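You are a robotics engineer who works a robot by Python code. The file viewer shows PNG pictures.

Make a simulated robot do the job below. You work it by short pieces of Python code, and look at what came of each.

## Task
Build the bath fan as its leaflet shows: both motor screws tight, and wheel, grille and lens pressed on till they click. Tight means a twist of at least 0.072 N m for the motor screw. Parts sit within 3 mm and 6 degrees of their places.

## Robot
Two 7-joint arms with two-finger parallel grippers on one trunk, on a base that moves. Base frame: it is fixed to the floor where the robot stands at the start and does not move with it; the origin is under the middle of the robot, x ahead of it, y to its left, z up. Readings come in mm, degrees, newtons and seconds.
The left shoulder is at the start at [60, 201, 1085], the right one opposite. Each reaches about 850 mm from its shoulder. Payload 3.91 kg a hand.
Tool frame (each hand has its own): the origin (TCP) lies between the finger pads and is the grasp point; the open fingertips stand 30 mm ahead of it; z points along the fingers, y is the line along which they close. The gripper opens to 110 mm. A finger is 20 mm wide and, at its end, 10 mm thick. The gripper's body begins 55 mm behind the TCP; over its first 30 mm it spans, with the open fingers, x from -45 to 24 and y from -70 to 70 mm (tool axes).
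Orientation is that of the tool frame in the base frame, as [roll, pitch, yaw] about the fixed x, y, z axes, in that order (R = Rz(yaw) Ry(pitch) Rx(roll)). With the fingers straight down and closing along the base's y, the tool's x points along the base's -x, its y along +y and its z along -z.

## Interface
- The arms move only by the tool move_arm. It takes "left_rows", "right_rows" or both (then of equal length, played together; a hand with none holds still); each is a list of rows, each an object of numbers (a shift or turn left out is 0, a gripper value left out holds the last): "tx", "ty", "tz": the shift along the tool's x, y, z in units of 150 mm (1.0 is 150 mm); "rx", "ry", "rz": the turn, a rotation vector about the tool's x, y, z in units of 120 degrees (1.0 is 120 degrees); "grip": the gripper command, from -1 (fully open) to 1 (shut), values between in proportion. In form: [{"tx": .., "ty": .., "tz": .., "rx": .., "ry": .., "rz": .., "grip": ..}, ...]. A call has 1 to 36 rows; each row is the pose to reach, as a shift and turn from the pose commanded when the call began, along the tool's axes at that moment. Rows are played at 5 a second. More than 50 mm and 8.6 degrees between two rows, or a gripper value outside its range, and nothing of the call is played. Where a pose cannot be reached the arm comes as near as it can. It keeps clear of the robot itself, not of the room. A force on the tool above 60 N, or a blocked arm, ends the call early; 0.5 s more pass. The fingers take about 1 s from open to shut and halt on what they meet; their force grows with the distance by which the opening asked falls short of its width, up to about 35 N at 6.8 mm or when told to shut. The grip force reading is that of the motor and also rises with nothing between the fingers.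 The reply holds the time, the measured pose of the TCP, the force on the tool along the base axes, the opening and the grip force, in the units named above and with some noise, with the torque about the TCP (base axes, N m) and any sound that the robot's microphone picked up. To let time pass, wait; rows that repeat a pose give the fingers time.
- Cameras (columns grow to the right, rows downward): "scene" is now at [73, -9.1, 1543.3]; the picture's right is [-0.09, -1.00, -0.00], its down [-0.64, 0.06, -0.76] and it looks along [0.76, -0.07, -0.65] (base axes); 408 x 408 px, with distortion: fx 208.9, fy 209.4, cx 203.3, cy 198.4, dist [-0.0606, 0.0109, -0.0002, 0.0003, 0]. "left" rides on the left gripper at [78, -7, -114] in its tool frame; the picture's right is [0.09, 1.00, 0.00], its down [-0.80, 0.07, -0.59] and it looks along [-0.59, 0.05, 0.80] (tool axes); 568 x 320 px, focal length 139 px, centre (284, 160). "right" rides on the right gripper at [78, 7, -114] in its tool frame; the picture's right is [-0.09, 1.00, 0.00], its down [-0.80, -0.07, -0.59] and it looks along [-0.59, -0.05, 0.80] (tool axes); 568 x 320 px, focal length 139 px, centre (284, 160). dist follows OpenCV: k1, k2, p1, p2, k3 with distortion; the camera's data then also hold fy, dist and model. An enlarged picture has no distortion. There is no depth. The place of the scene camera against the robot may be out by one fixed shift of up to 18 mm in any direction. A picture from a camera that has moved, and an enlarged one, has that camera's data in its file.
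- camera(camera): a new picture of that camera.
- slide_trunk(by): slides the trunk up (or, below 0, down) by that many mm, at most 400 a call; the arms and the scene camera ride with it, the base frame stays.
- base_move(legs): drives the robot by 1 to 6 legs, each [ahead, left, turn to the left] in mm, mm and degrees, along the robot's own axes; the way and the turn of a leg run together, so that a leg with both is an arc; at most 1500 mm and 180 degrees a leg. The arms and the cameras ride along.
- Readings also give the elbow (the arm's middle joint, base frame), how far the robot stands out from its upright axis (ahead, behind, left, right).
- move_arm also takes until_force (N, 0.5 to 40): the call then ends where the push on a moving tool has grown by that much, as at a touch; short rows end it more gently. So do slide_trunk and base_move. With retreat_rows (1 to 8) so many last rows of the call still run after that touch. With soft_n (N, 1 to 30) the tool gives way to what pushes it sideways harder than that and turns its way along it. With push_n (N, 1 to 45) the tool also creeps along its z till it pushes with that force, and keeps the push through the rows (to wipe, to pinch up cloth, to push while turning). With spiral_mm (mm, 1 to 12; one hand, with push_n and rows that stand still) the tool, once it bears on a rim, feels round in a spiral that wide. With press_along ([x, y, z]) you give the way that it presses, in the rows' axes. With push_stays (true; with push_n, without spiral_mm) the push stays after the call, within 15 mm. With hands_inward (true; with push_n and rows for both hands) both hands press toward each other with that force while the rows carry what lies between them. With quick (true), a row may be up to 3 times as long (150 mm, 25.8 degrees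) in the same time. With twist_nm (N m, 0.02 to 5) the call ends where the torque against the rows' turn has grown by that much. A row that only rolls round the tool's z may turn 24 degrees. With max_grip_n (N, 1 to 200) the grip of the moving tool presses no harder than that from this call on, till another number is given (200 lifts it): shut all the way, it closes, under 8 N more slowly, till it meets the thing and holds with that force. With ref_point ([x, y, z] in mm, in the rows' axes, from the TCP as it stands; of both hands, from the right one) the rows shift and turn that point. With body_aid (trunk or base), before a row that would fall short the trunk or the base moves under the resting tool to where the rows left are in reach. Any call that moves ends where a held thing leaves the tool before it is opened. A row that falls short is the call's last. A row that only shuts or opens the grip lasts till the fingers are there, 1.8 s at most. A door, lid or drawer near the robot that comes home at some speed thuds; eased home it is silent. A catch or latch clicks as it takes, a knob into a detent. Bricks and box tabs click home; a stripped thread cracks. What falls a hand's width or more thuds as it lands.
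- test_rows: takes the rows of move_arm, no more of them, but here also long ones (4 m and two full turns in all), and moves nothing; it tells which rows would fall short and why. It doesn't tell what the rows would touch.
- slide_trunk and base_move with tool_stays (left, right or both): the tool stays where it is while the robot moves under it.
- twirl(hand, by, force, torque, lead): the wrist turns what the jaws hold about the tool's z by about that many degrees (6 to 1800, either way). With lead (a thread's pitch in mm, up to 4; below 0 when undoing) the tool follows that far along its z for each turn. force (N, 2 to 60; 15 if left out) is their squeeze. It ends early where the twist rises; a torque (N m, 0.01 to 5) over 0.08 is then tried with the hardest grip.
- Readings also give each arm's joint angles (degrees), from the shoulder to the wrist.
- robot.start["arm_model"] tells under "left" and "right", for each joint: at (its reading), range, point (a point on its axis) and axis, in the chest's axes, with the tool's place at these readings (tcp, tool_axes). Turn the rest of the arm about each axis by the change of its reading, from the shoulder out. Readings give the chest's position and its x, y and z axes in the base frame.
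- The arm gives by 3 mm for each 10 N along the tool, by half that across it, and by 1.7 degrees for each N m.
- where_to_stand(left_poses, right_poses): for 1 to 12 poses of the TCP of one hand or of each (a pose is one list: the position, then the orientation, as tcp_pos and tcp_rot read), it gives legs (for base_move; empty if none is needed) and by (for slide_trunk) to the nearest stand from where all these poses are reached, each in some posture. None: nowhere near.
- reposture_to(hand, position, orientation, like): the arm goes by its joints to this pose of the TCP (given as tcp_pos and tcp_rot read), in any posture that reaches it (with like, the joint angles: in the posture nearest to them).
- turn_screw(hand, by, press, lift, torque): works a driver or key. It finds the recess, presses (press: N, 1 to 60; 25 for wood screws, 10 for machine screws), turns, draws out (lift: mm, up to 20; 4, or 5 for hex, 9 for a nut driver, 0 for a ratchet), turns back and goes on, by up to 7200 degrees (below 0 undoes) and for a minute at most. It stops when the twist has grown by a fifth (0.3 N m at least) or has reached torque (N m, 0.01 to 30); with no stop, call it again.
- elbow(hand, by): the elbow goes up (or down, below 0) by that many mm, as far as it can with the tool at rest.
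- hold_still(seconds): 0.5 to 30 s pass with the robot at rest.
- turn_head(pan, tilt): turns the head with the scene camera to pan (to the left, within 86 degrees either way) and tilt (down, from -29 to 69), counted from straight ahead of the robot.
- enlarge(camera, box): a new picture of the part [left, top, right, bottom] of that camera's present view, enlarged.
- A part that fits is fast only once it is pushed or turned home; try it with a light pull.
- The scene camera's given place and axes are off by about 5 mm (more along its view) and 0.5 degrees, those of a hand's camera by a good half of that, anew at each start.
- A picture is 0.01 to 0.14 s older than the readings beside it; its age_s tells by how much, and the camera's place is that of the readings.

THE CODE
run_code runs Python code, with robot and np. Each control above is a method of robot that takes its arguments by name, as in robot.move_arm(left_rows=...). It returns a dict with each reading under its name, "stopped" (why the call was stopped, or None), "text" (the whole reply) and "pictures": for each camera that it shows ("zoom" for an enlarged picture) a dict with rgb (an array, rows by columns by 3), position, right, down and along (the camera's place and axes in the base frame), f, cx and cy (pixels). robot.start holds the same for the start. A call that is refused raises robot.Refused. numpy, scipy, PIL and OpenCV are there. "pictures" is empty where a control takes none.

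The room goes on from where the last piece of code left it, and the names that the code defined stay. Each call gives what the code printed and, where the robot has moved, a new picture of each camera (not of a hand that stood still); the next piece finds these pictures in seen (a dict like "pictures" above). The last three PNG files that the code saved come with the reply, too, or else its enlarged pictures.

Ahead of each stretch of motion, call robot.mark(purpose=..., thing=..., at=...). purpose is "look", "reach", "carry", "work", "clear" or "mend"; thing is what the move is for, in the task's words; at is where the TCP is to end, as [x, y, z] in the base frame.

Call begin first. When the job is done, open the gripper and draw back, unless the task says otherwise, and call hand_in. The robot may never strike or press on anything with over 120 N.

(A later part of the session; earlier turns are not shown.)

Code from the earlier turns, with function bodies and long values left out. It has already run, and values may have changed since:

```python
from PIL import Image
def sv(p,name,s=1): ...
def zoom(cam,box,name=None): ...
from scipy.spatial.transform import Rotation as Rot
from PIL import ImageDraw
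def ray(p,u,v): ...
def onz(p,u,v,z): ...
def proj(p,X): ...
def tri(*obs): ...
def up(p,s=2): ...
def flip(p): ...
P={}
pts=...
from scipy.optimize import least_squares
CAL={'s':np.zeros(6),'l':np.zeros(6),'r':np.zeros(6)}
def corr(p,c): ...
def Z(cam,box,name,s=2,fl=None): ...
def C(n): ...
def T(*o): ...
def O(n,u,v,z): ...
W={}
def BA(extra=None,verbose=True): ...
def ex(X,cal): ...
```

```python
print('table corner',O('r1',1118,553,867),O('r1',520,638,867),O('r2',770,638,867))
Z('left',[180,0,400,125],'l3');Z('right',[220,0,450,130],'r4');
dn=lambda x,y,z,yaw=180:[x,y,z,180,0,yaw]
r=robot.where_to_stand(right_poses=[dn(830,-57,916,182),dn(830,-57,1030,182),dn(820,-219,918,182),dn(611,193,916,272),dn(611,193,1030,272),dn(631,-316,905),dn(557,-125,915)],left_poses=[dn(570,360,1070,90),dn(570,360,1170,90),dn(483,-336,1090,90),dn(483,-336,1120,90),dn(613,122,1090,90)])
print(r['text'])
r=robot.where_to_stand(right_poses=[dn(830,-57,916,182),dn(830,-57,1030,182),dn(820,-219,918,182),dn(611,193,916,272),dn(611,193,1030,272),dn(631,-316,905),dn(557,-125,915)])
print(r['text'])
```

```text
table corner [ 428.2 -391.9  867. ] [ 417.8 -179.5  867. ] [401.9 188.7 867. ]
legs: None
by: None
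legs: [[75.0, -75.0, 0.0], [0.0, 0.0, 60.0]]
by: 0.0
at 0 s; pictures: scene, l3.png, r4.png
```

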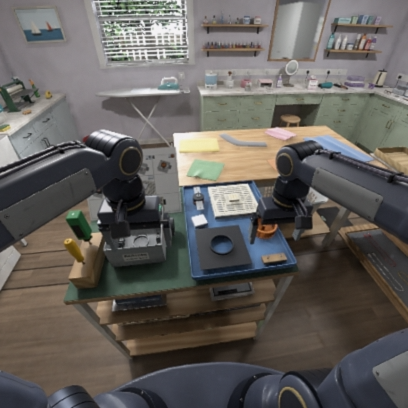

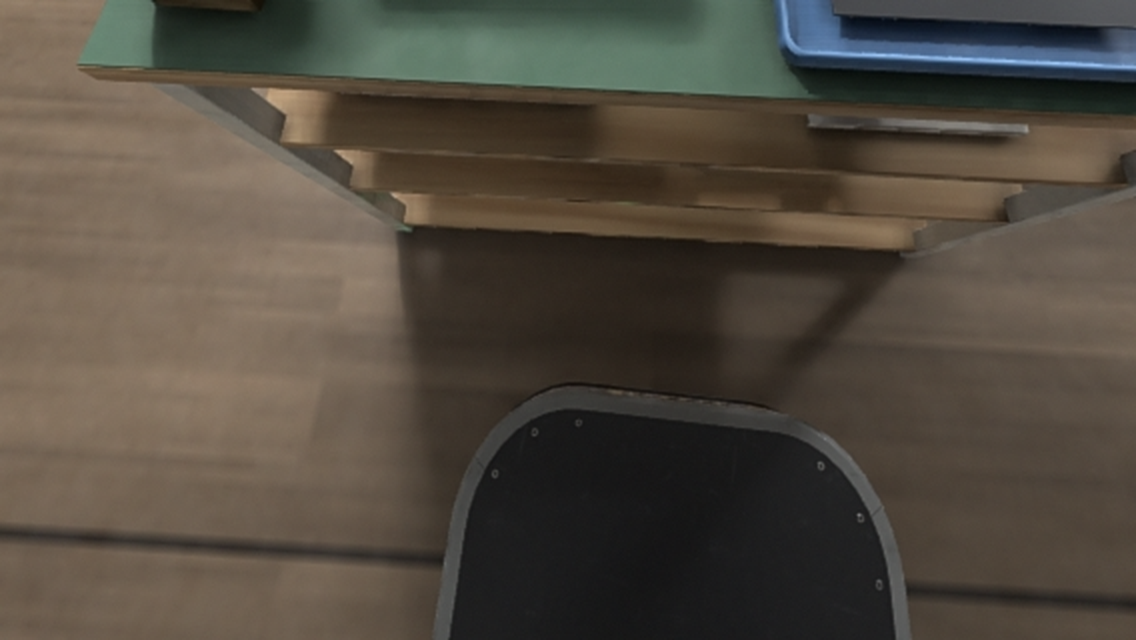

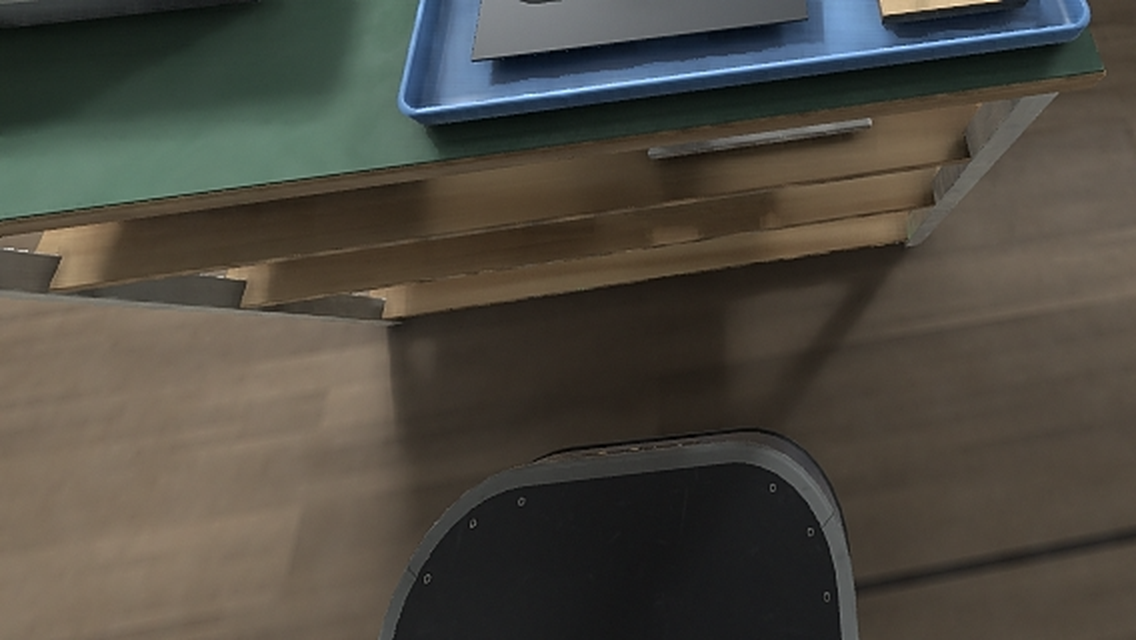

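```python
print('rivet',T(('l3',578,423),('r4',521,501)),T(('l3',821,466),('r4',773,488)))
print('legs',T(('l3',405,232),('r4',398,323)),T(('l3',905,257),('r4',912,246)))
for z in (100,200,250,300): print(z,O('l3',680,392,z),O('r4',660,437,z))
AM=robot.start['arm_model']
def fk(hand,q):
    m=AM[hand]; R=np.eye(3); t=np.zeros(3); ps=[]
    for a0,pt,ax,qi in zip(m['at'],m['point'],m['axis'],q):
        pt=np.array(pt); ax=np.array(ax)/np.linalg.norm(ax)
        ps.append(R@pt+t)
        Ri=Rot.from_rotvec(ax*np.radians(qi-a0)).as_matrix()
        t=t+R@(pt-Ri@pt); R=R@Ri
    return R@np.array(m['tcp'])+t, R@np.array(m['tool_axes']).T, ps
def RR(rpy): return Rot.from_euler('xyz',rpy,degrees=True).as_matrix()
def ik(hand,pos,R,chest,q0=None,head=0):
    m=AM[hand]; lo,hi=np.array(m['range']).T
    Rc=RR([0,0,head]); pos=Rc.T@(np.array(pos,float)-chest); R=Rc.T@R
    q0=np.array(m['at'] if q0 is None else q0,float)
    def f(q):
        p,Rq,_=fk(hand,q)
        return np.concatenate([p-pos,300*Rot.from_matrix(Rq@R.T).as_rotvec(),0.01*(q-q0)])
    s=least_squares(f,np.clip(q0,lo+1,hi-1),bounds=(lo,hi))
    return s.x.round(0),round(float(np.linalg.norm(s.fun[:6])),1)
for ch in ([150,0,1084],[170,0,1084],[170,-30,1130]):
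    print(ch)
    for h,p,y in [('right',[830,-57,916],182),('right',[800,-57,1030],182),('right',[820,-219,918],182),('right',[611,193,916],272),('right',[611,193,1040],272),('left',[570,360,1070],90),('left',[570,360,1170],90),('left',[483,-336,1090],90),('left',[483,-336,1090],180),('left',[613,122,1090],90)]:
        print(h,p,y,ik(h,p,RR([180,0,y]),np.array(ch)))
```

```text
rivet (array([213.7, 108.3, 265.8]), [1.3, 1.3]) (array([ 200.7, -158.5,  265.3]), [0.9, 0.9])
legs (array([403.3, 406.7,  13.9]), [2.9, 2.9]) (array([ 438.3, -379.7,   -2. ]), [1.1, 1.1])
100 [243.9 -20.8 100. ] [245.  -6. 100.]
200 [247.2 -11.  200. ] [250.6 -24.1 200. ]
250 [248.8  -6.2 250. ] [253.3 -33.2 250. ]
300 [250.5  -1.3 300. ] [256.1 -42.2 300. ]
[150, 0, 1084]
right [830, -57, 916] 182 (array([-12.,  81.,   8.,  21., -27.,  83.,  16.]), 0.0)
right [800, -57, 1030] 182 (array([-15.,  67.,   9.,  31., -27.,  90.,  19.]), 0.0)
right [820, -219, 918] 182 (array([  3.,  68.,   8.,  39., -28.,  76.,   6.]), 0.0)
right [611, 193, 916] 272 (array([-33.,  74.,  22.,  60., -39.,  69., -29.]), 0.0)
right [611, 193, 1040] 272 (array([-37.,  66.,  24.,  51., -34.,  84., -32.]), 0.0)
left [570, 360, 1070] 90 (array([  7.,  13.,  -7.,  95., -19.,  68., -97.]), 0.0)
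left [570, 360, 1170] 90 (array([ -1.,   9., -11.,  82., -18.,  86., -98.]), 0.0)
left [483, -336, 1090] 90 (array([-63.,  79.,  10.,  21., -18.,  99., -24.]), 0.0)
left [483, -336, 1090] 180 (array([-64.,  79.,   3.,  21., -11.,  99.,  65.]), 0.0)
left [613, 122, 1090] 90 (array([-12.,  26.,  12.,  89., -25.,  74., -59.]), 0.0)
[170, 0, 1084]
right [830, -57, 916] 182 (array([-11.,  75.,   8.,  35., -28.,  77.,  20.]), 0.0)
right [800, -57, 1030] 182 (array([-15.,  62.,   9.,  41., -27.,  85.,  22.]), 0.0)
right [820, -219, 918] 182 (array([  3.,  63.,   8.,  48., -29.,  71.,   8.]), 0.0)
right [611, 193, 916] 272 (array([-33.,  72.,  23.,  64., -40.,  67., -25.]), 0.0)
right [611, 193, 1040] 272 (array([-37.,  64.,  25.,  57., -35.,  82., -29.]), 0.0)
left [570, 360, 1070] 90 (array([  4.,  10., -11.,  99., -19.,  67., -98.]), 0.0)
left [570, 360, 1170] 90 (array([ -5.,   6., -15.,  86., -18.,  85., -98.]), 0.0)
left [483, -336, 1090] 90 (array([-63.,  76.,  12.,  28., -19.,  96., -20.]), 0.0)
left [483, -336, 1090] 180 (array([-66.,  75.,   3.,  28., -11.,  95.,  67.]), 0.0)
left [613, 122, 1090] 90 (array([-13.,  23.,  11.,  94., -24.,  73., -58.]), 0.0)
[170, -30, 1130]
right [830, -57, 916] 182 (array([-13.,  81.,   8.,  31., -28.,  75.,  22.]), 0.0)
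right [800, -57, 1030] 182 (array([-16.,  66.,   9.,  42., -27.,  80.,  25.]), 0.0)
right [820, -219, 918] 182 (array([  2.,  68.,   7.,  49., -29.,  67.,  11.]), 0.0)
right [611, 193, 916] 272 (array([-36.,  80.,  21.,  57., -40.,  65., -26.]), 0.0)
right [611, 193, 1040] 272 (array([-39.,  70.,  23.,  53., -35.,  79., -28.]), 0.0)
left [570, 360, 1070] 90 (array([  14.,   14.,   -8.,  101.,  -20.,   60., -102.]), 0.0)
left [570, 360, 1170] 90 (array([   2.,    8.,  -15.,   90.,  -18.,   77., -104.]), 0.0)
left [483, -336, 1090] 90 (array([-58.,  69.,  16.,  49., -23.,  83., -16.]), 0.0)
left [483, -336, 1090] 180 (array([-64.,  68.,   2.,  49., -11.,  81.,  68.]), 0.0)
left [613, 122, 1090] 90 (array([ -7.,  24.,  10.,  99., -26.,  65., -61.]), 0.0)
at 0 s; pictures: none, as the robot has not moved
```

```python
ch=np.array([138,-50,1084])
for h,p,y in [('right',[830,-57,916],182),('right',[830,-57,980],182),('right',[820,-219,918],182),('right',[611,193,916],272),('right',[611,193,1040],272),('right',[611,193,1060],182),('left',[570,360,1170],90),('left',[483,-336,1120],90)]:
    print(h,p,y,ik(h,p,RR([180,0,y]),ch,head=5))
def show(r,h=None):
    global LAST
    LAST=r
    print('\n'.join(l for l in r['text'].split('\n') if not l.startswith(('chest axes','stands out','head pan','trunk travel')) and not (h and l.startswith({'left':'right','right':'left'}[h]+'_'))))
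robot.mark(purpose='reach',thing='motor',at=[544,-238,1148])
r=robot.base_move(legs=[[138,-57,5]])
show(r)
```

```text
right [830, -57, 916] 182 (array([-11.,  84.,   8.,  14., -27.,  87.,  18.]), 0.0)
right [830, -57, 980] 182 (array([-14.,  85.,   8.,   2., -27.,  98.,  15.]), 1.7)
right [820, -219, 918] 182 (array([  4.,  66.,   7.,  42., -28.,  74.,  10.]), 0.0)
right [611, 193, 916] 272 (array([-34.,  78.,  20.,  49., -37.,  73., -29.]), 0.0)
right [611, 193, 1040] 272 (array([-38.,  71.,  21.,  39., -33.,  88., -33.]), 0.0)
right [611, 193, 1060] 182 (array([-42.,  70.,  10.,  36., -23.,  90.,  53.]), 0.0)
left [570, 360, 1170] 90 (array([   7.,   17.,   -2.,   71.,  -19.,   88., -104.]), 0.0)
left [483, -336, 1120] 90 (array([-62.,  71.,  14.,  31., -20.,  98., -26.]), 0.0)
time_s: 5.9
left_tcp_pos: [482.4, 84.5, 1189.9]
left_tcp_rot: [-180.0, -0.2, -175.1]
left_force: [-0.9, 0.1, 0.0]
left_moment: [0.01, -0.01, 0.0]
left_opening: 109.9
left_grip_force: 0.1
left_joint angles: [-34.4, 9.8, -1.2, 94.0, -16.5, 87.6, 35.6]
left_elbow: [215.4, 244.5, 1408.3]
right_tcp_pos: [533.6, -238.9, 1149.3]
right_tcp_rot: [180.0, -0.2, -175.2]
right_force: [-0.1, -0.6, -0.2]
right_moment: [-0.01, 0.0, -0.02]
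right_opening: 110.0
right_grip_force: 0.1
right_joint angles: [0.3, 5.2, 13.9, 99.0, -20.9, 81.4, 17.8]
right_elbow: [246.8, -358.3, 1399.1]
robot x, y, heading: [134.0, -47.0, 4.5]
chest position: [130.9, -48.0, 1084.8]
stops so far: 1
stopped in leg 1: the robot was blocked (the scanner: something stands in the base's way); the commanded pose is now the measured one
at 6 s; pictures: scene, right, left
```

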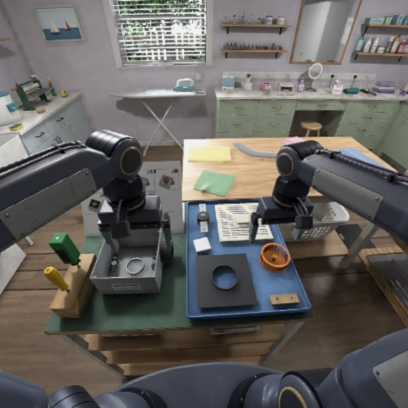

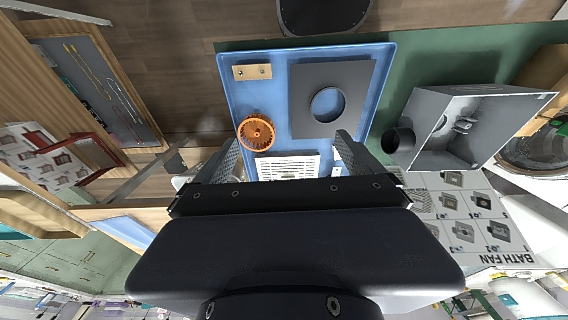

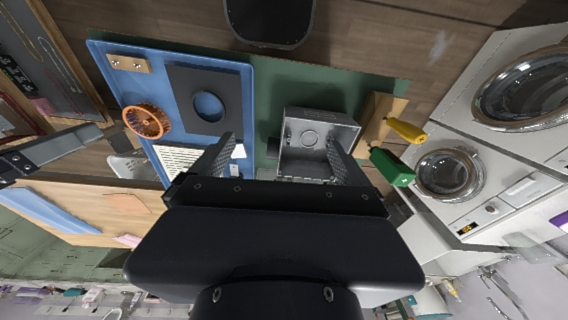

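```python
Z('right',[400,165,540,272],'r5');Z('right',[380,80,565,180],'r6');Z('left',[262,100,402,185],'l4');
```

```text
at 6 s; pictures: r5.png, r6.png, l4.png
```

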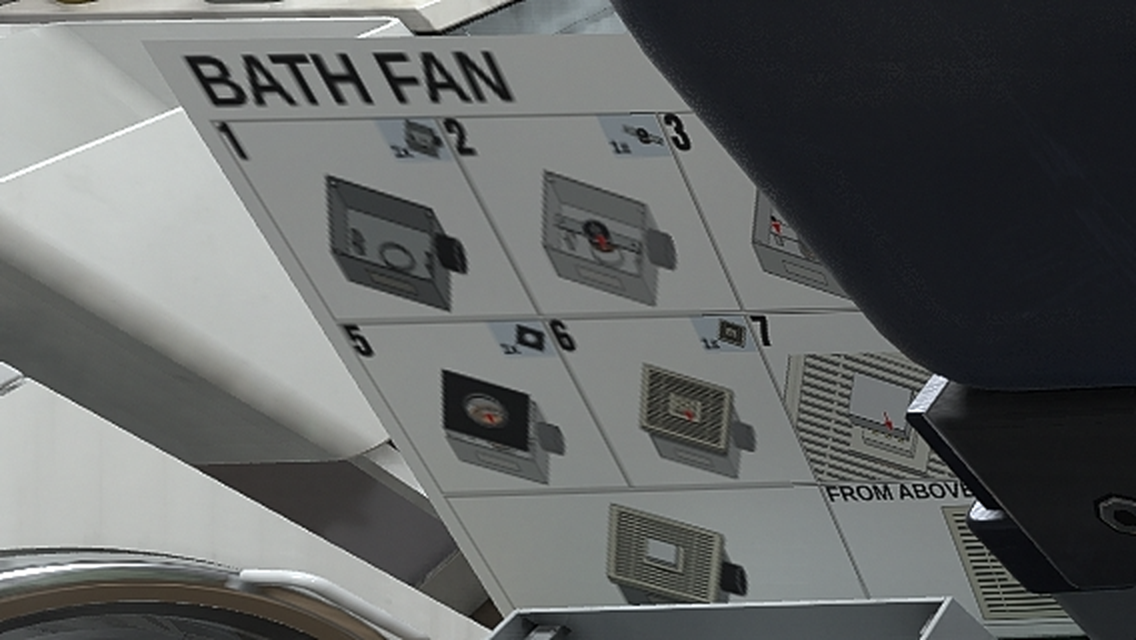

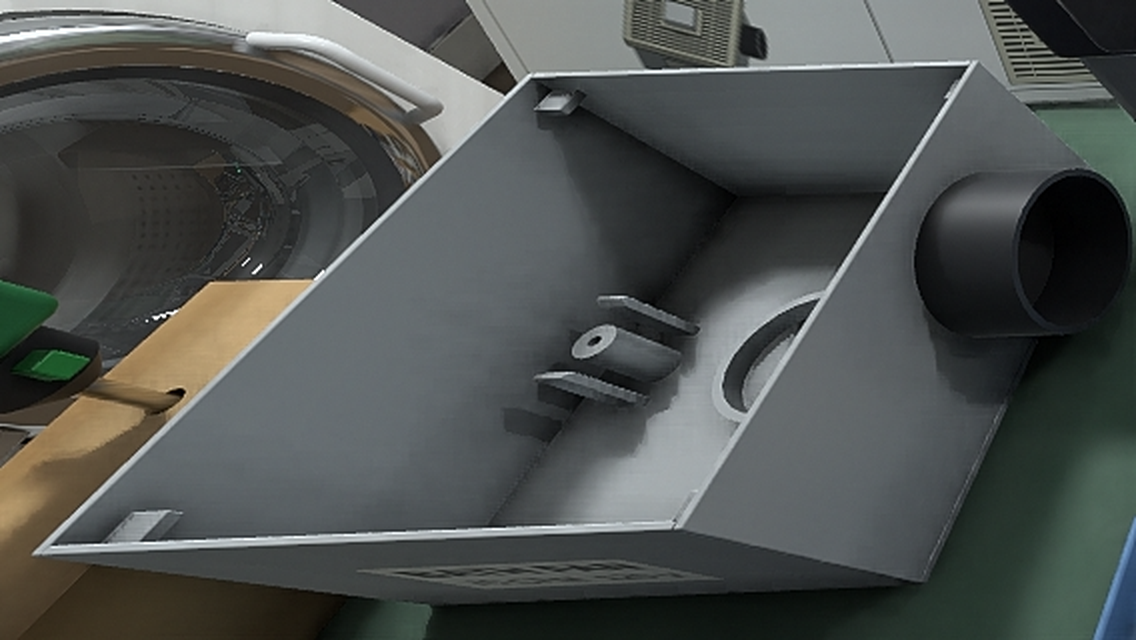

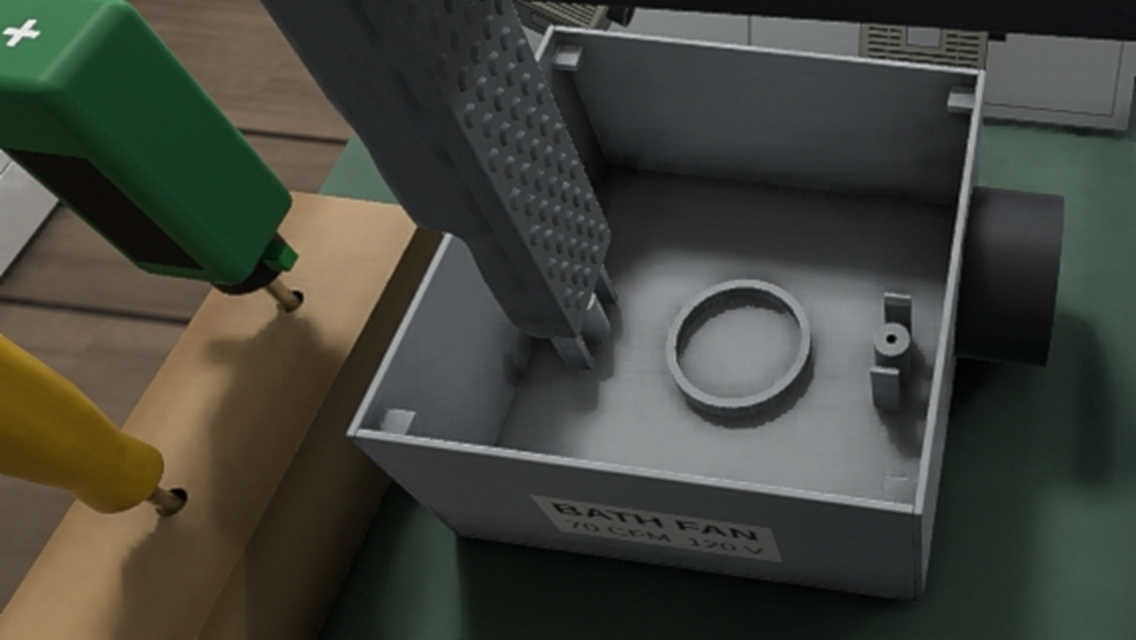

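```python
Z('right',[215,50,385,146],'r7');Z('left',[85,45,255,141],'l5');Z('left',[145,125,252,185],'l6');
```

```text
at 6 s; pictures: r7.png, l5.png, l6.png
```

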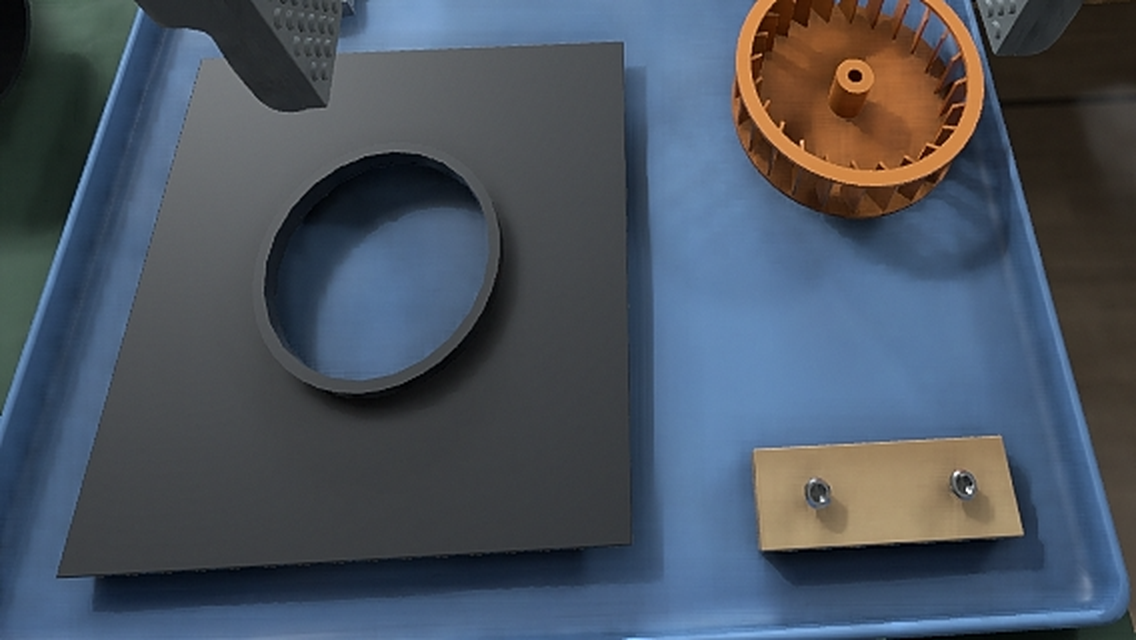

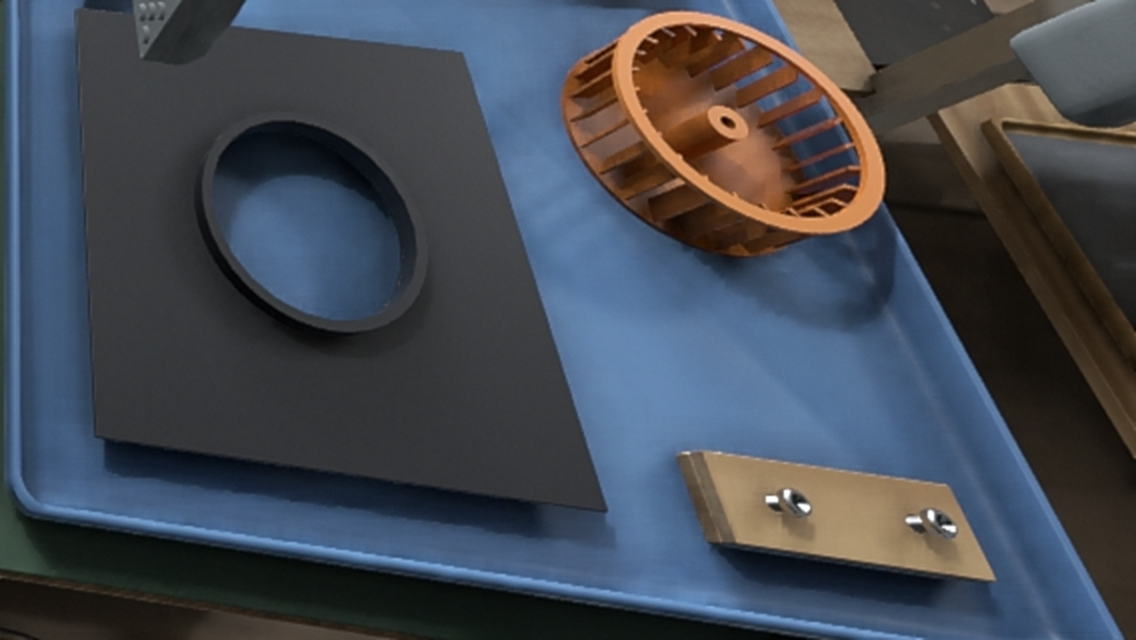

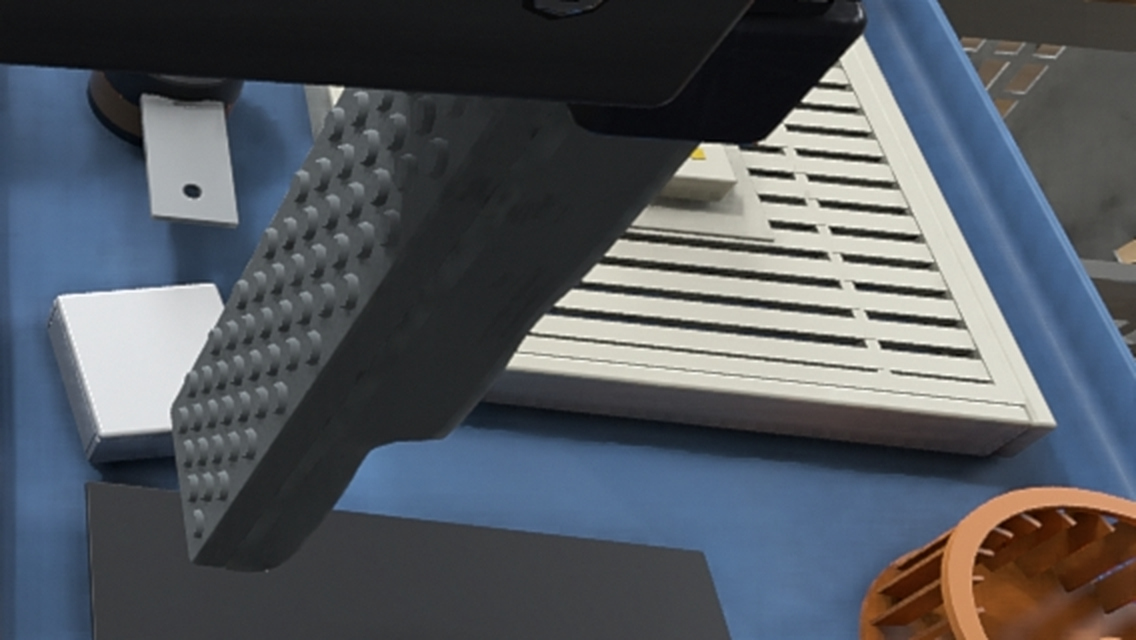

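```python
Z('scene',[88,215,178,305],'s8');Z('scene',[185,195,275,285],'s9');Z('scene',[190,220,305,335],'s10');
```

```text
at 6 s; pictures: s8.png, s9.png, s10.png
```

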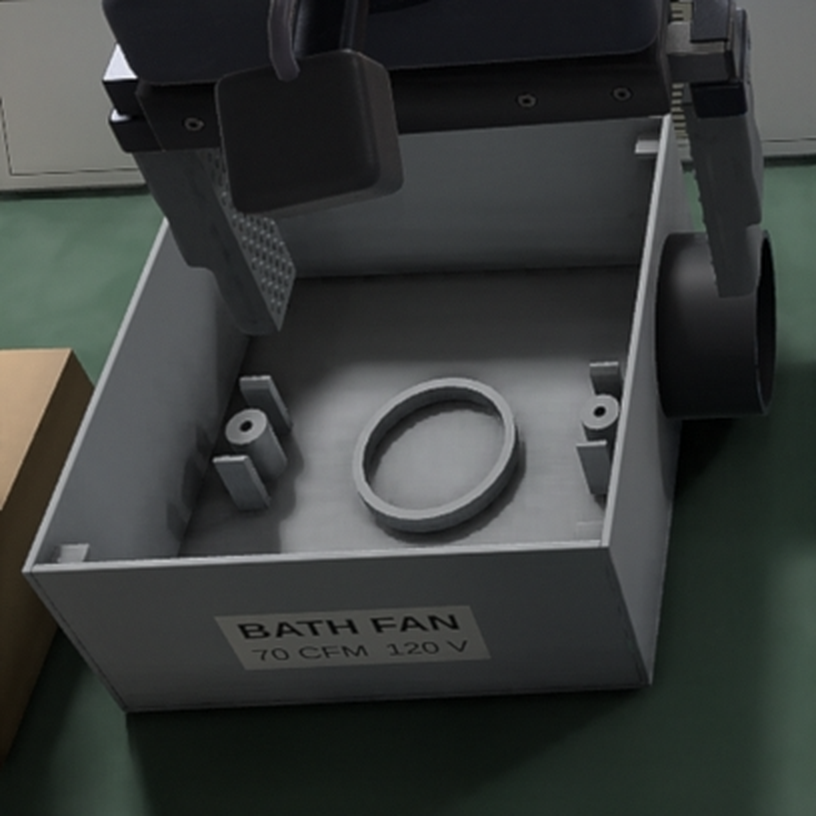

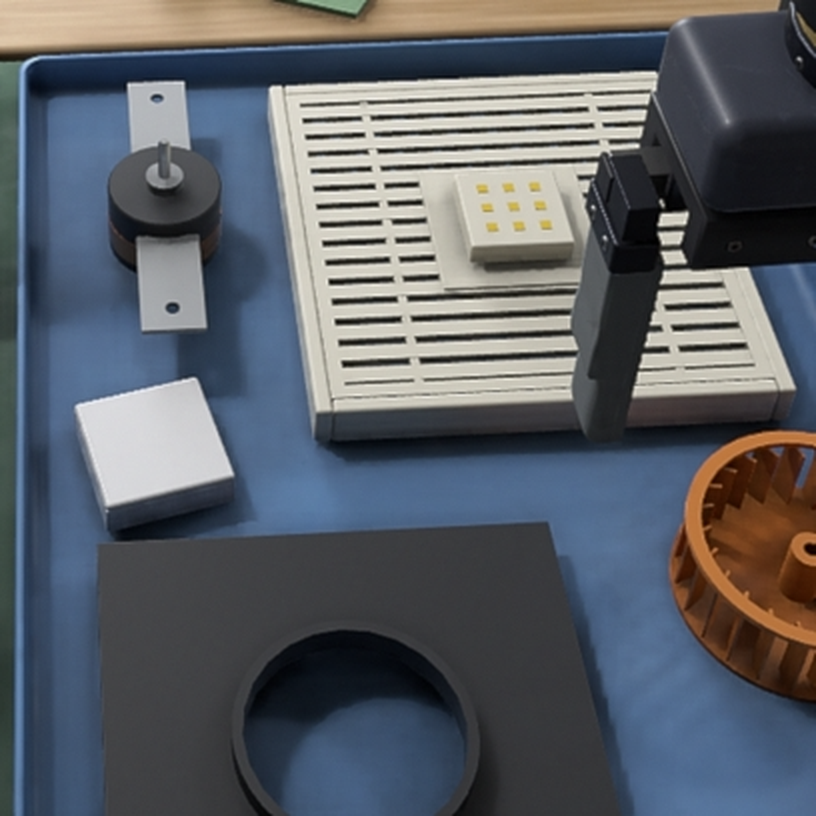

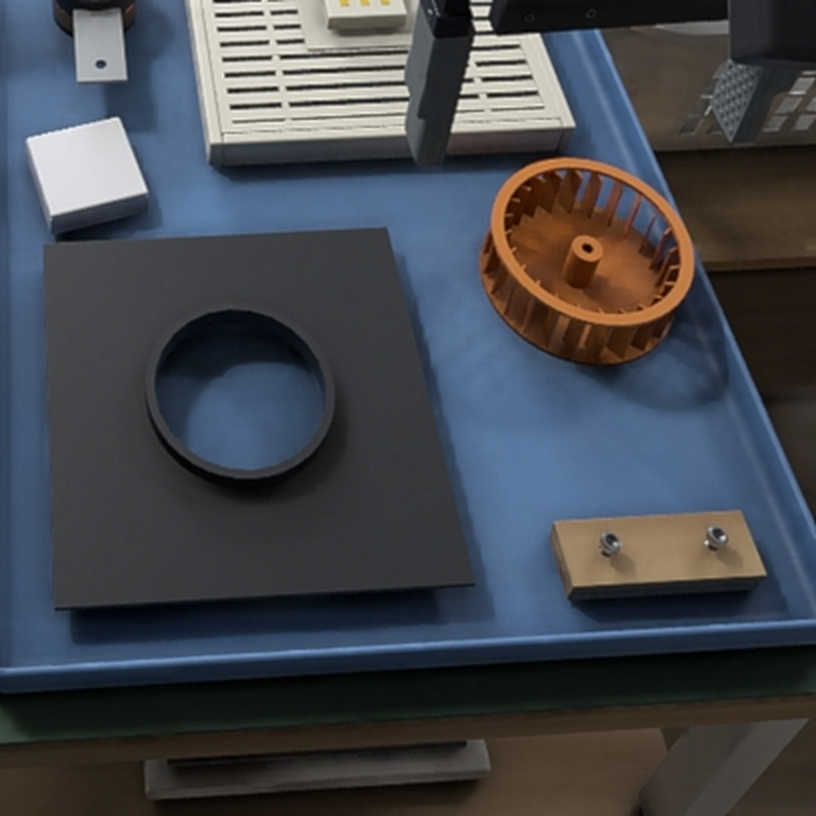

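```python
OLD=set('s1 s2 s3 s4 s5 s6 s7 r1 r2 r3 r4 l1 l2 l3'.split())
def add(k,*o): pts.setdefault(k,[]).extend(o)
add('plateNL',('r7',57,576),('l5',96,435),('s10',54,608))
add('plateNR',('r7',632,544),('l5',607,510),('s10',474,583))
add('plateFL',('r7',201,60),('l5',76,9),('l6',86,483),('s9',98,544),('s10',44,244))
add('plateFR',('r7',623,42),('l5',461,52),('l6',703,551),('s9',549,522),('s10',387,228))
add('screwL',('r7',818,492),('l5',798,503),('s10',611,541))
add('screwR',('r7',964,484),('l5',943,524),('s10',718,535))
add('blockNR',('r7',1024,535),('l5',995,580),('s10',766,575))
add('blockFR',('r7',1000,436),('l5',947,485),('s10',740,511))
add('blockFL',('r7',754,449),('l5',702,452),('s10',556,521))
add('hub',('r7',855,75),('l5',728,122),('s10',587,247))
add('bossL',('r6',594,341),('s8',246,426))
add('bossR',('l4',891,339),('s8',599,411))
add('hNR',('r6',678,530),('l4',920,514),('s8',607,545))
add('hNL',('r6',33,554),('l4',347,434),('s8',25,572))
add('hFL',('r6',529,73),('l4',550,26))
add('hFR',('r6',977,61),('l4',984,70))
add('hNRb',('r6',925,582),('l4',920,600),('s8',650,688))
add('hNLb',('l4',458,536),('s8',127,713))
add('ghole',('l4',290,301),('r6',171,402))
add('yhole',('l4',171,502))
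add('gtop',('l4',21,33),('s5',255,86),('s7',245,165))
add('mN',('l6',192,191),('s1',219,331),('s9',172,308),('s6',441,669))
add('mF',('s1',177,105),('s9',157,98),('s6',346,154))
add('mshaft',('s6',388,235),('s9',164,143))
add('mcollar',('s6',391,337),('s9',164,175))
add('grNR',('l6',1056,426),('s9',795,389),('s10',576,126))
add('grNL',('s1',398,435),('s9',313,414),('s10',209,145))
add('grFL',('s1',309,89),('s9',270,87))
pts['lensNL']=[('s2',62,134),('l6',97,436),('s9',106,506),('s1',157,552)]
pts['lensNR']=[('s2',213,92),('s9',234,475),('s1',308,509),('l1',237,89)]
add('lensFL',('l6',55,296),('s9',76,406),('s1',111,447))
add('lensFR',('l6',214,284),('s9',196,378),('s1',253,408))
add('led',('s1',612,198),('s9',514,206))
ODO=np.zeros(6)
def corr2(n,cal,odo):
    q=corr(P[n],cal[n[0]])
    if n in OLD:
        Ro=Rot.from_rotvec(np.radians(odo[3:])).as_matrix(); c=np.array([0,0,1000.])
        q['position']=Ro@(q['position']-c)+c+odo[:3]
        for k in('right','down','along'): q[k]=Ro@q[k]
    return q
def C(n): return corr2(n,CAL,ODO)
def BA(extra=None,verbose=True,only=None):
    global ODO
    names=[k for k in pts if len(pts[k])>=2]
    x0=np.concatenate([CAL['s'],CAL['l'],CAL['r'],ODO]+[T(*pts[k])[0] for k in names])
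    def res(x):
        cal={'s':x[:6],'l':x[6:12],'r':x[12:18]}
        cs={}
        r=[x[:3]/10,x[3:6]/.5,x[6:9]/2,x[9:12]/.3,x[12:15]/2,x[15:18]/.3,x[18:21]/[4,4,1],x[21:24]/[.1,.1,.3]]
        Xs={k:x[24+3*i:27+3*i] for i,k in enumerate(names)}
        for k in names:
            for n,u,v in pts[k]:
                if n not in cs: cs[n]=corr2(n,cal,x[18:24])
                c=cs[n]; dist=np.dot(Xs[k]-c['position'],c['along'])
                sig=np.hypot(1.2,0.3*c['f']/dist)
                r.append((proj(c,Xs[k])-[u,v])/sig)
        if extra: r+=extra(Xs,cal)
        return np.concatenate([np.atleast_1d(a) for a in r])
    s=least_squares(res,x0,loss='soft_l1',f_scale=2,max_nfev=15)
    CAL['s'],CAL['l'],CAL['r'],ODO=s.x[:6],s.x[6:12],s.x[12:18],s.x[18:24]
    for i,k in enumerate(names): W[k]=s.x[24+3*i:27+3*i]
    if verbose:
        print('cost',s.cost,{k:v.round(2) for k,v in CAL.items()},ODO.round(2))
        for k in (only or names): print(k,W[k].round(1),T(*pts[k])[1])
def ex(X,cal):
    r=[]
    for g in [['hNRb','hNLb','stNRb'],['hNR','hNL','hFL','hFR'],['bossL','bossR'],['plateNL','plateNR','plateFL','plateFR'],['blockNR','blockFR','blockFL'],['stNL','stNR','yhole','ghole'],['screwL','screwR'],['mN','mF'],['grNR','grNL','grFL'],['lensNL','lensNR','lensFL','lensFR']]:
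        z=np.array([X[k][2] for k in g]); r.append((z-z.mean())/.4)
    m=(X['mN']+X['mF'])/2
    r+=[(X['mshaft']-m)[:2]/.3,(X['mcollar']-m)[:2]/.3]
    return r
BA(ex)
```

```text
cost 67.06404731899723 {'s': array([ 1.08, -0.49, -9.02, -0.26,  0.31,  0.47]), 'l': array([ 0.89, -0.73, -0.89, -0.06, -0.34, -0.18]), 'r': array([-1.27,  1.43,  2.81,  0.18,  0.07, -0.06])} [ 0.51 -0.99  0.32  0.06 -0.05  0.08]
plateNL [461.6 -35.6 881.7] [0.2, 0.7, 0.5, 0.5, 0.4, 0.5]
plateNR [ 469.5 -225.6  881.8] [0.4, 0.4, 0.4, 0.5, 0.6, 0.7]
plateFL [650.7 -27.9 881.9] [0.1, 0.5, 0.6, 0.9, 0.1, 0.6, 0.4, 0.6]
plateFR [ 659.2 -217.7  881.7] [0.2, 0.2, 1.2, 0.5, 0.9, 0.4, 0.2]
screwL [ 482.6 -288.2  893.1] [0.2, 0.7, 0.6, 0.2, 0.3, 0.1]
screwR [ 484.7 -337.6  893.1] [0.3, 0.2, 0.3, 0.2, 0.2, 0.0]
blockNR [ 471.1 -357.9  882.6] [0.4, 0.7, 0.7, 0.4, 0.4, 0.2]
blockFR [ 500.1 -356.6  882.6] [0.5, 0.6, 0.6, 0.8, 0.5, 0.3]
blockFL [ 496.4 -268.6  882.6] [0.1, 0.7, 0.6, 0.5, 0.4, 0.4]
hub [ 633.3 -317.7  898.6] [0.5, 0.8, 0.6, 0.3, 0.5]
bossL [612.1 265.6 897.8] [0.2, 0.4, 0.4, 0.5, 0.6]
bossR [617.  122.9 897.8] [0.3, 0.5, 0.4, 0.3]
hNR [519.4  92.7 967.7] [0.6, 0.9, 0.6, 1.1, 0.3, 0.6]
hNL [512.8 288.4 968. ] [0.2, 0.6, 0.5, 0.4, 0.3]
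hNRb [519.7  92.5 864.1] [0.3, 0.3, 0.5, 0.4, 0.4, 0.7]
hNLb [512.4 288.1 864. ] [0.6, 0.4, 0.2, 0.5]
yhole [489.5 361.9 932.3] [0.1, 0.6, 0.4, 0.5]
ghole [573.6 363.1 932.4] [0.4, 0.7, 0.4, 0.8]
ytop [ 483.1  358.5 1061.5] [0.0, 0.0]
stNL [436.4 395.1 932.7] [0.2, 0.3, 0.1]
stNR [437.4 325.  932.4] [0.2, 0.2, 0.0]
stNRb [438.  326.7 863.6] [0.5, 0.7, 0.3]
lensNL [668.6 -30.5 883. ] [0.7, 0.3, 0.7, 0.3]
lensNR [684.  -86.2 882.9] [0.5, 0.3, 0.3, 0.0]
hFL [709.1 295.1 967.9] [0.0, 0.0]
hFR [716.2  98.7 967.7] [0.6, 0.6]
gtop [ 572.7  365.4 1086.7] [0.1, 0.2, 0.1]
mN [766.9 -60.9 897.4] [0.3, 0.2, 0.1, 0.2]
mF [909.9 -54.8 897.3] [0.1, 0.3, 0.2]
mshaft [838.4 -57.9 934.1] [0.2, 0.2]
mcollar [838.4 -57.9 911.5] [0.1, 0.1]
grNR [ 722.2 -337.6  889.3] [0.1, 0.2, 0.2]
grNL [ 711.7 -122.5  889.3] [0.4, 0.4, 0.2]
grFL [ 925.9 -114.1  889.3] [0.6, 0.6]
lensFL [722.8 -16.7 882.9] [0.2, 0.4, 0.3]
lensFR [737.8 -71.4 883. ] [0.3, 0.2, 0.0]
led [ 831.8 -228.   895.5] [0.4, 0.4]
at 6 s; pictures: none, as the robot has not moved
```

```python
from scipy.interpolate import PchipInterpolator
def pose(h): return np.array(LAST[h+'_tcp_pos'],float),RR(LAST[h+'_tcp_rot'])
def DN(yaw,lean=0):  # fingers down; lean>0 tips the wrist toward tool +x (camera side)
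    return RR([180,0,yaw])@Rot.from_euler('y',-lean,degrees=True).as_matrix()
def g_of(mm): return float(np.clip(1-mm/55,-1,1))
def row(p0,R0,p,R,op=None):
    t=R0.T@(np.array(p)-p0)/150; r=np.degrees(Rot.from_matrix(R0.T@R).as_rotvec())/120
    d=dict(zip(('tx','ty','tz','rx','ry','rz'),map(float,[*t,*r])))
    if op is not None: d['grip']=g_of(op)
    return d
def curve(h,wps,step,astep):
    p0,R0=pose(h)
    ps=[p0];rs=[np.zeros(3)];Rl=R0
    for w in wps:
        ps.append(np.array(w[0],float)); Rl=Rl if w[1] is None else w[1]; rs.append(Rot.from_matrix(R0.T@Rl).as_rotvec())
    ps=np.array(ps);rs=np.array(rs)
    cost=lambda ps,rs:np.r_[0,np.cumsum(np.maximum(np.linalg.norm(np.diff(ps,axis=0),axis=1)/step,np.degrees(np.linalg.norm(np.diff(rs,axis=0),axis=1))/astep)+1e-6)]
    s=cost(ps,rs); f=PchipInterpolator(s,np.c_[ps,rs]); D=f(np.linspace(0,s[-1],400)); s=cost(D[:,:3],D[:,3:])
    return s,D,p0,R0
def mkrows(step=40,astep=7.5,n=None,ease=True,op={},**hands):
    cs={h:curve(h,w,step,astep) for h,w in hands.items()}
    L=max(c[0][-1] for c in cs.values())
    n=n or int(np.ceil(L+(2 if ease else 0)))
    v=np.ones(n)
    if ease and n>=3:
        v=np.minimum(1,np.minimum(np.arange(1,n+1),np.arange(n,0,-1))/3)
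    u=np.cumsum(v)/v.sum(); out={}
    for h,(s,D,p0,R0) in cs.items():
        rows=[]
        for ui in u:
            d=[np.interp(ui*s[-1],s,D[:,j]) for j in range(6)]
            rows.append(row(p0,R0,d[:3],R0@Rot.from_rotvec(d[3:]).as_matrix(),op.get(h)))
        out[h+'_rows']=rows
    return out
def mv(rows,**kw):
    r=robot.move_arm(**rows,**kw); show(r,list(rows)[0][:-5] if len(rows)==1 else None); return r
print(DN(182.4,8)[:,2])
for lean in (0,5,8,10):
    rows=mkrows(right=[([760,-80,1050],DN(182.4,lean)),([825,-58,975],None),([838,-58,913],None)])
    print(lean,robot.test_rows(**rows)['text'])
print(robot.test_rows(**mkrows(left=[([573,365,1150],DN(91))]))['text'])
def overlay(n,curves,name,crop=None,s=1):
    c=C(n); im=Image.fromarray(c['rgb'])
    if s!=1: im=im.resize((im.width*s,im.height*s),Image.LANCZOS)
    d=ImageDraw.Draw(im)
    for cv in curves:
        uv=(np.atleast_2d(proj(c,cv))+.5)*s-.5
        for u,v in uv: d.ellipse([u-1,v-1,u+1,v+1],fill=(255,0,0))
    if crop: im=im.crop([x*s for x in crop])
    im.save(name)
def circ(c,r,n=36):
    a=np.linspace(0,2*np.pi,n,endpoint=False); return np.array(c)+np.c_[r*np.cos(a),r*np.sin(a),0*a]
def fitcirc(obs,x0):
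    def f(x):
        return [np.linalg.norm(onz(C(n),u,v,x[2])[:2]-x[:2])-x[3] for n,uv in obs.items() for u,v in uv]
    s=least_squares(f,x0); return s.x.round(1),np.abs(s.fun).max().round(2)
print('ring',fitcirc({'l4':[(667,350),(811,338),(747,280),(730,409)],'s8':[(353,462),(517,432),(458,378),(415,520)],'l2':[(726,250),(860,240),(797,192)],'r6':[(712,392),(760,322),(815,292)]},[614,194,876,30]))
```

```text
[ 0.13905102  0.00582796 -0.99026807]
0 right hand would fall short: row 12, 13, 14 (row 12: joint 4 at its end (1 is at the shoulder); short by 18.0 mm and 0.0 degrees; no clear posture reaches the last pose from here; it does with the base 100.0 mm ahead and 0.0 to the left; it does with the tool turned by [22.0, -20.0, 0.0] degrees about the base axes; with body_aid the robot looks for a place from which the rows are in reach)
5 every row is in reach
8 every row is in reach
10 every row is in reach
every row is in reach
ring (array([614.5, 193.5, 877.2,  32.9]), np.float64(0.74))
at 6 s; pictures: scene
```

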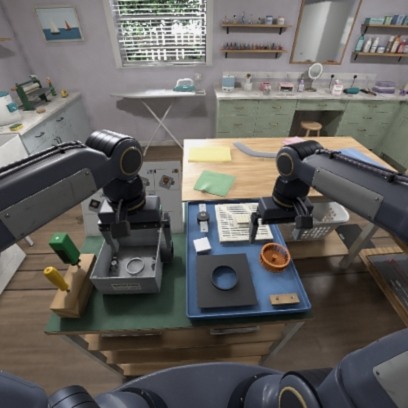

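```python
robot.mark(purpose='reach',thing='motor',at=[828,-58,982])
rows=mkrows(right=[([760,-80,1060],DN(182.4,8)),([828,-58,982],None)],left=[([573,365,1150],DN(91))],op={'right':76,'left':80})
r=mv(rows)
Z('right',[204,70,364,190],'r8');Z('scene',[78,150,190,262],'s11');Z('left',[194,80,374,190],'l7');
```

```text
time_s: 10.1
left_tcp_pos: [574.5, 365.6, 1151.5]
left_tcp_rot: [-179.9, -0.1, 91.0]
left_force: [0.4, 0.4, -0.8]
left_moment: [0.03, 0.0, -0.04]
left_opening: 80.0
left_grip_force: 0.3
left_joint angles: [3.7, 18.6, -8.1, 72.3, -17.3, 85.3, -104.2]
left_elbow: [270.9, 281.1, 1384.1]
right_tcp_pos: [828.2, -58.2, 984.6]
right_tcp_rot: [180.0, 8.1, -177.9]
right_force: [-0.1, 0.5, -0.3]
right_moment: [-0.03, -0.05, -0.05]
right_opening: 76.3
right_grip_force: 0.1
right_joint angles: [-12.3, 70.7, 10.5, 30.9, -32.5, 77.9, 23.6]
right_elbow: [514.8, -192.9, 1214.8]
left joints allow a turn about the tool's z of: [70.0, -330.0]
right joints allow a turn about the tool's z of: [150.0, -200.0]
robot x, y, heading: [134.0, -47.0, 4.5]
chest position: [133.4, -47.9, 1084.3]
stops so far: 1
at 10 s; pictures: scene, right, left, r8.png, s11.png, l7.png
```

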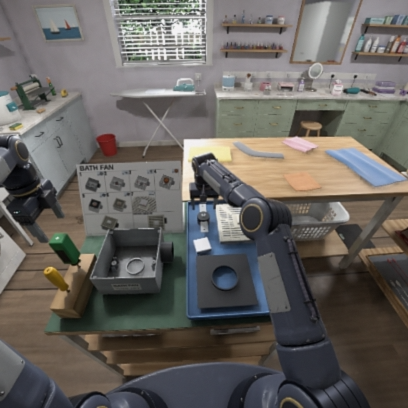

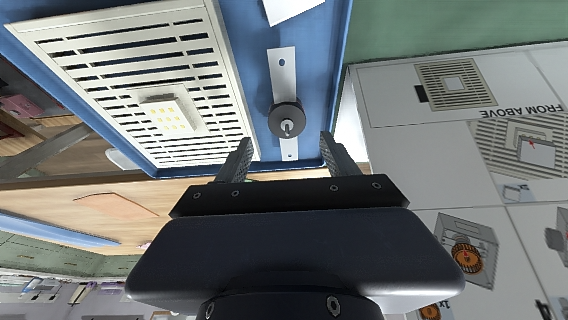

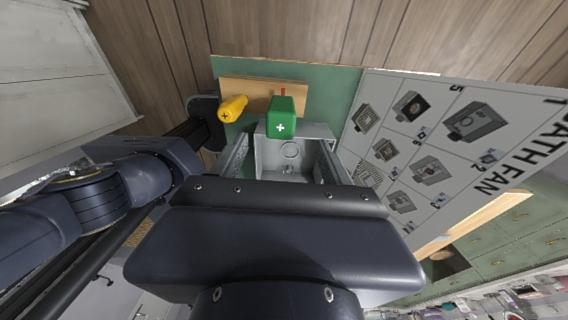

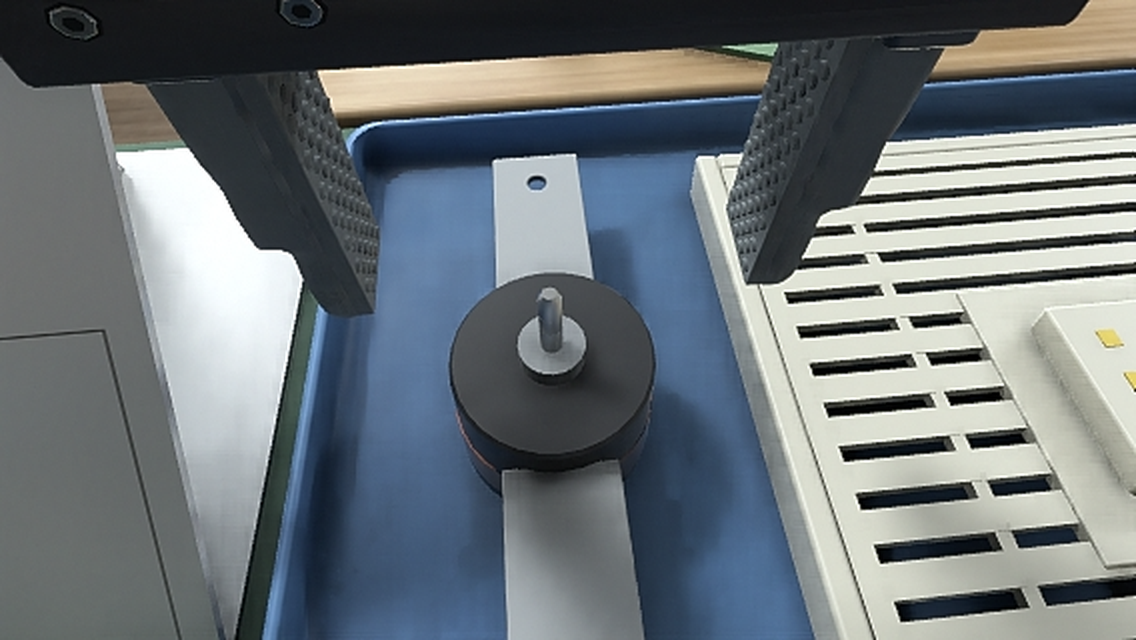

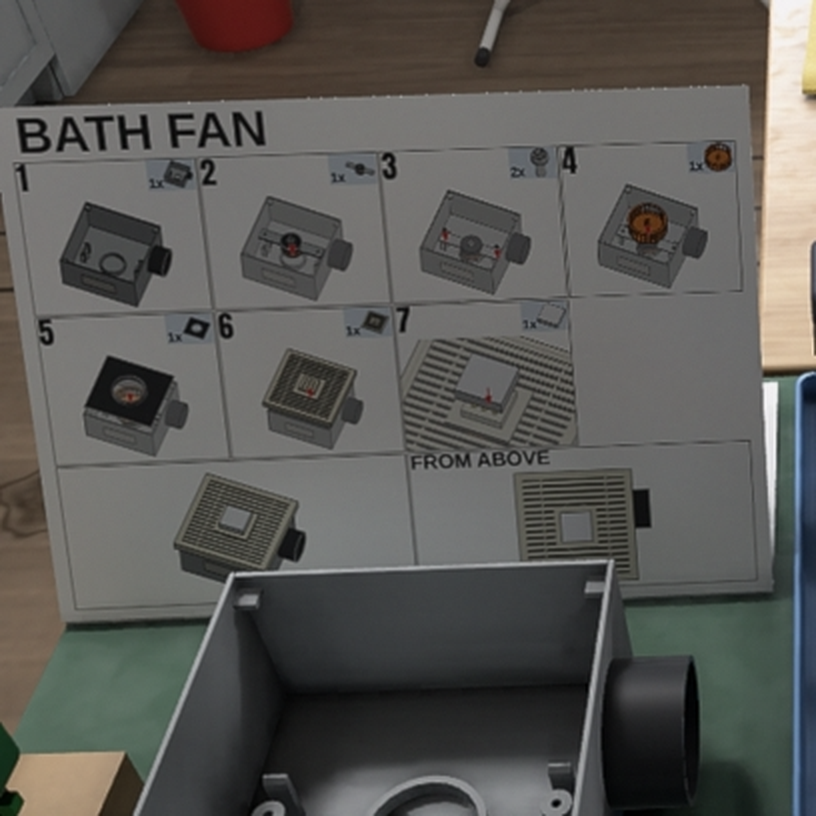

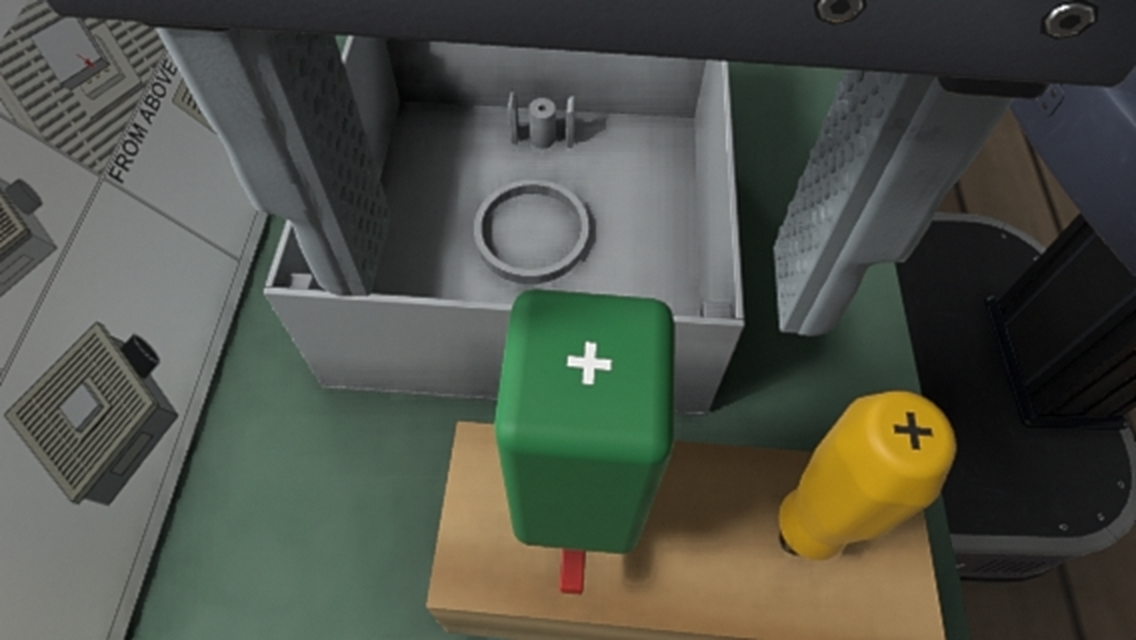

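```python
Z('right',[400,50,520,118],'r9');Z('right',[0,0,300,175],'r10');Z('right',[200,0,400,170],'r11');
```

```text
at 10 s; pictures: r9.png, r10.png, r11.png
```

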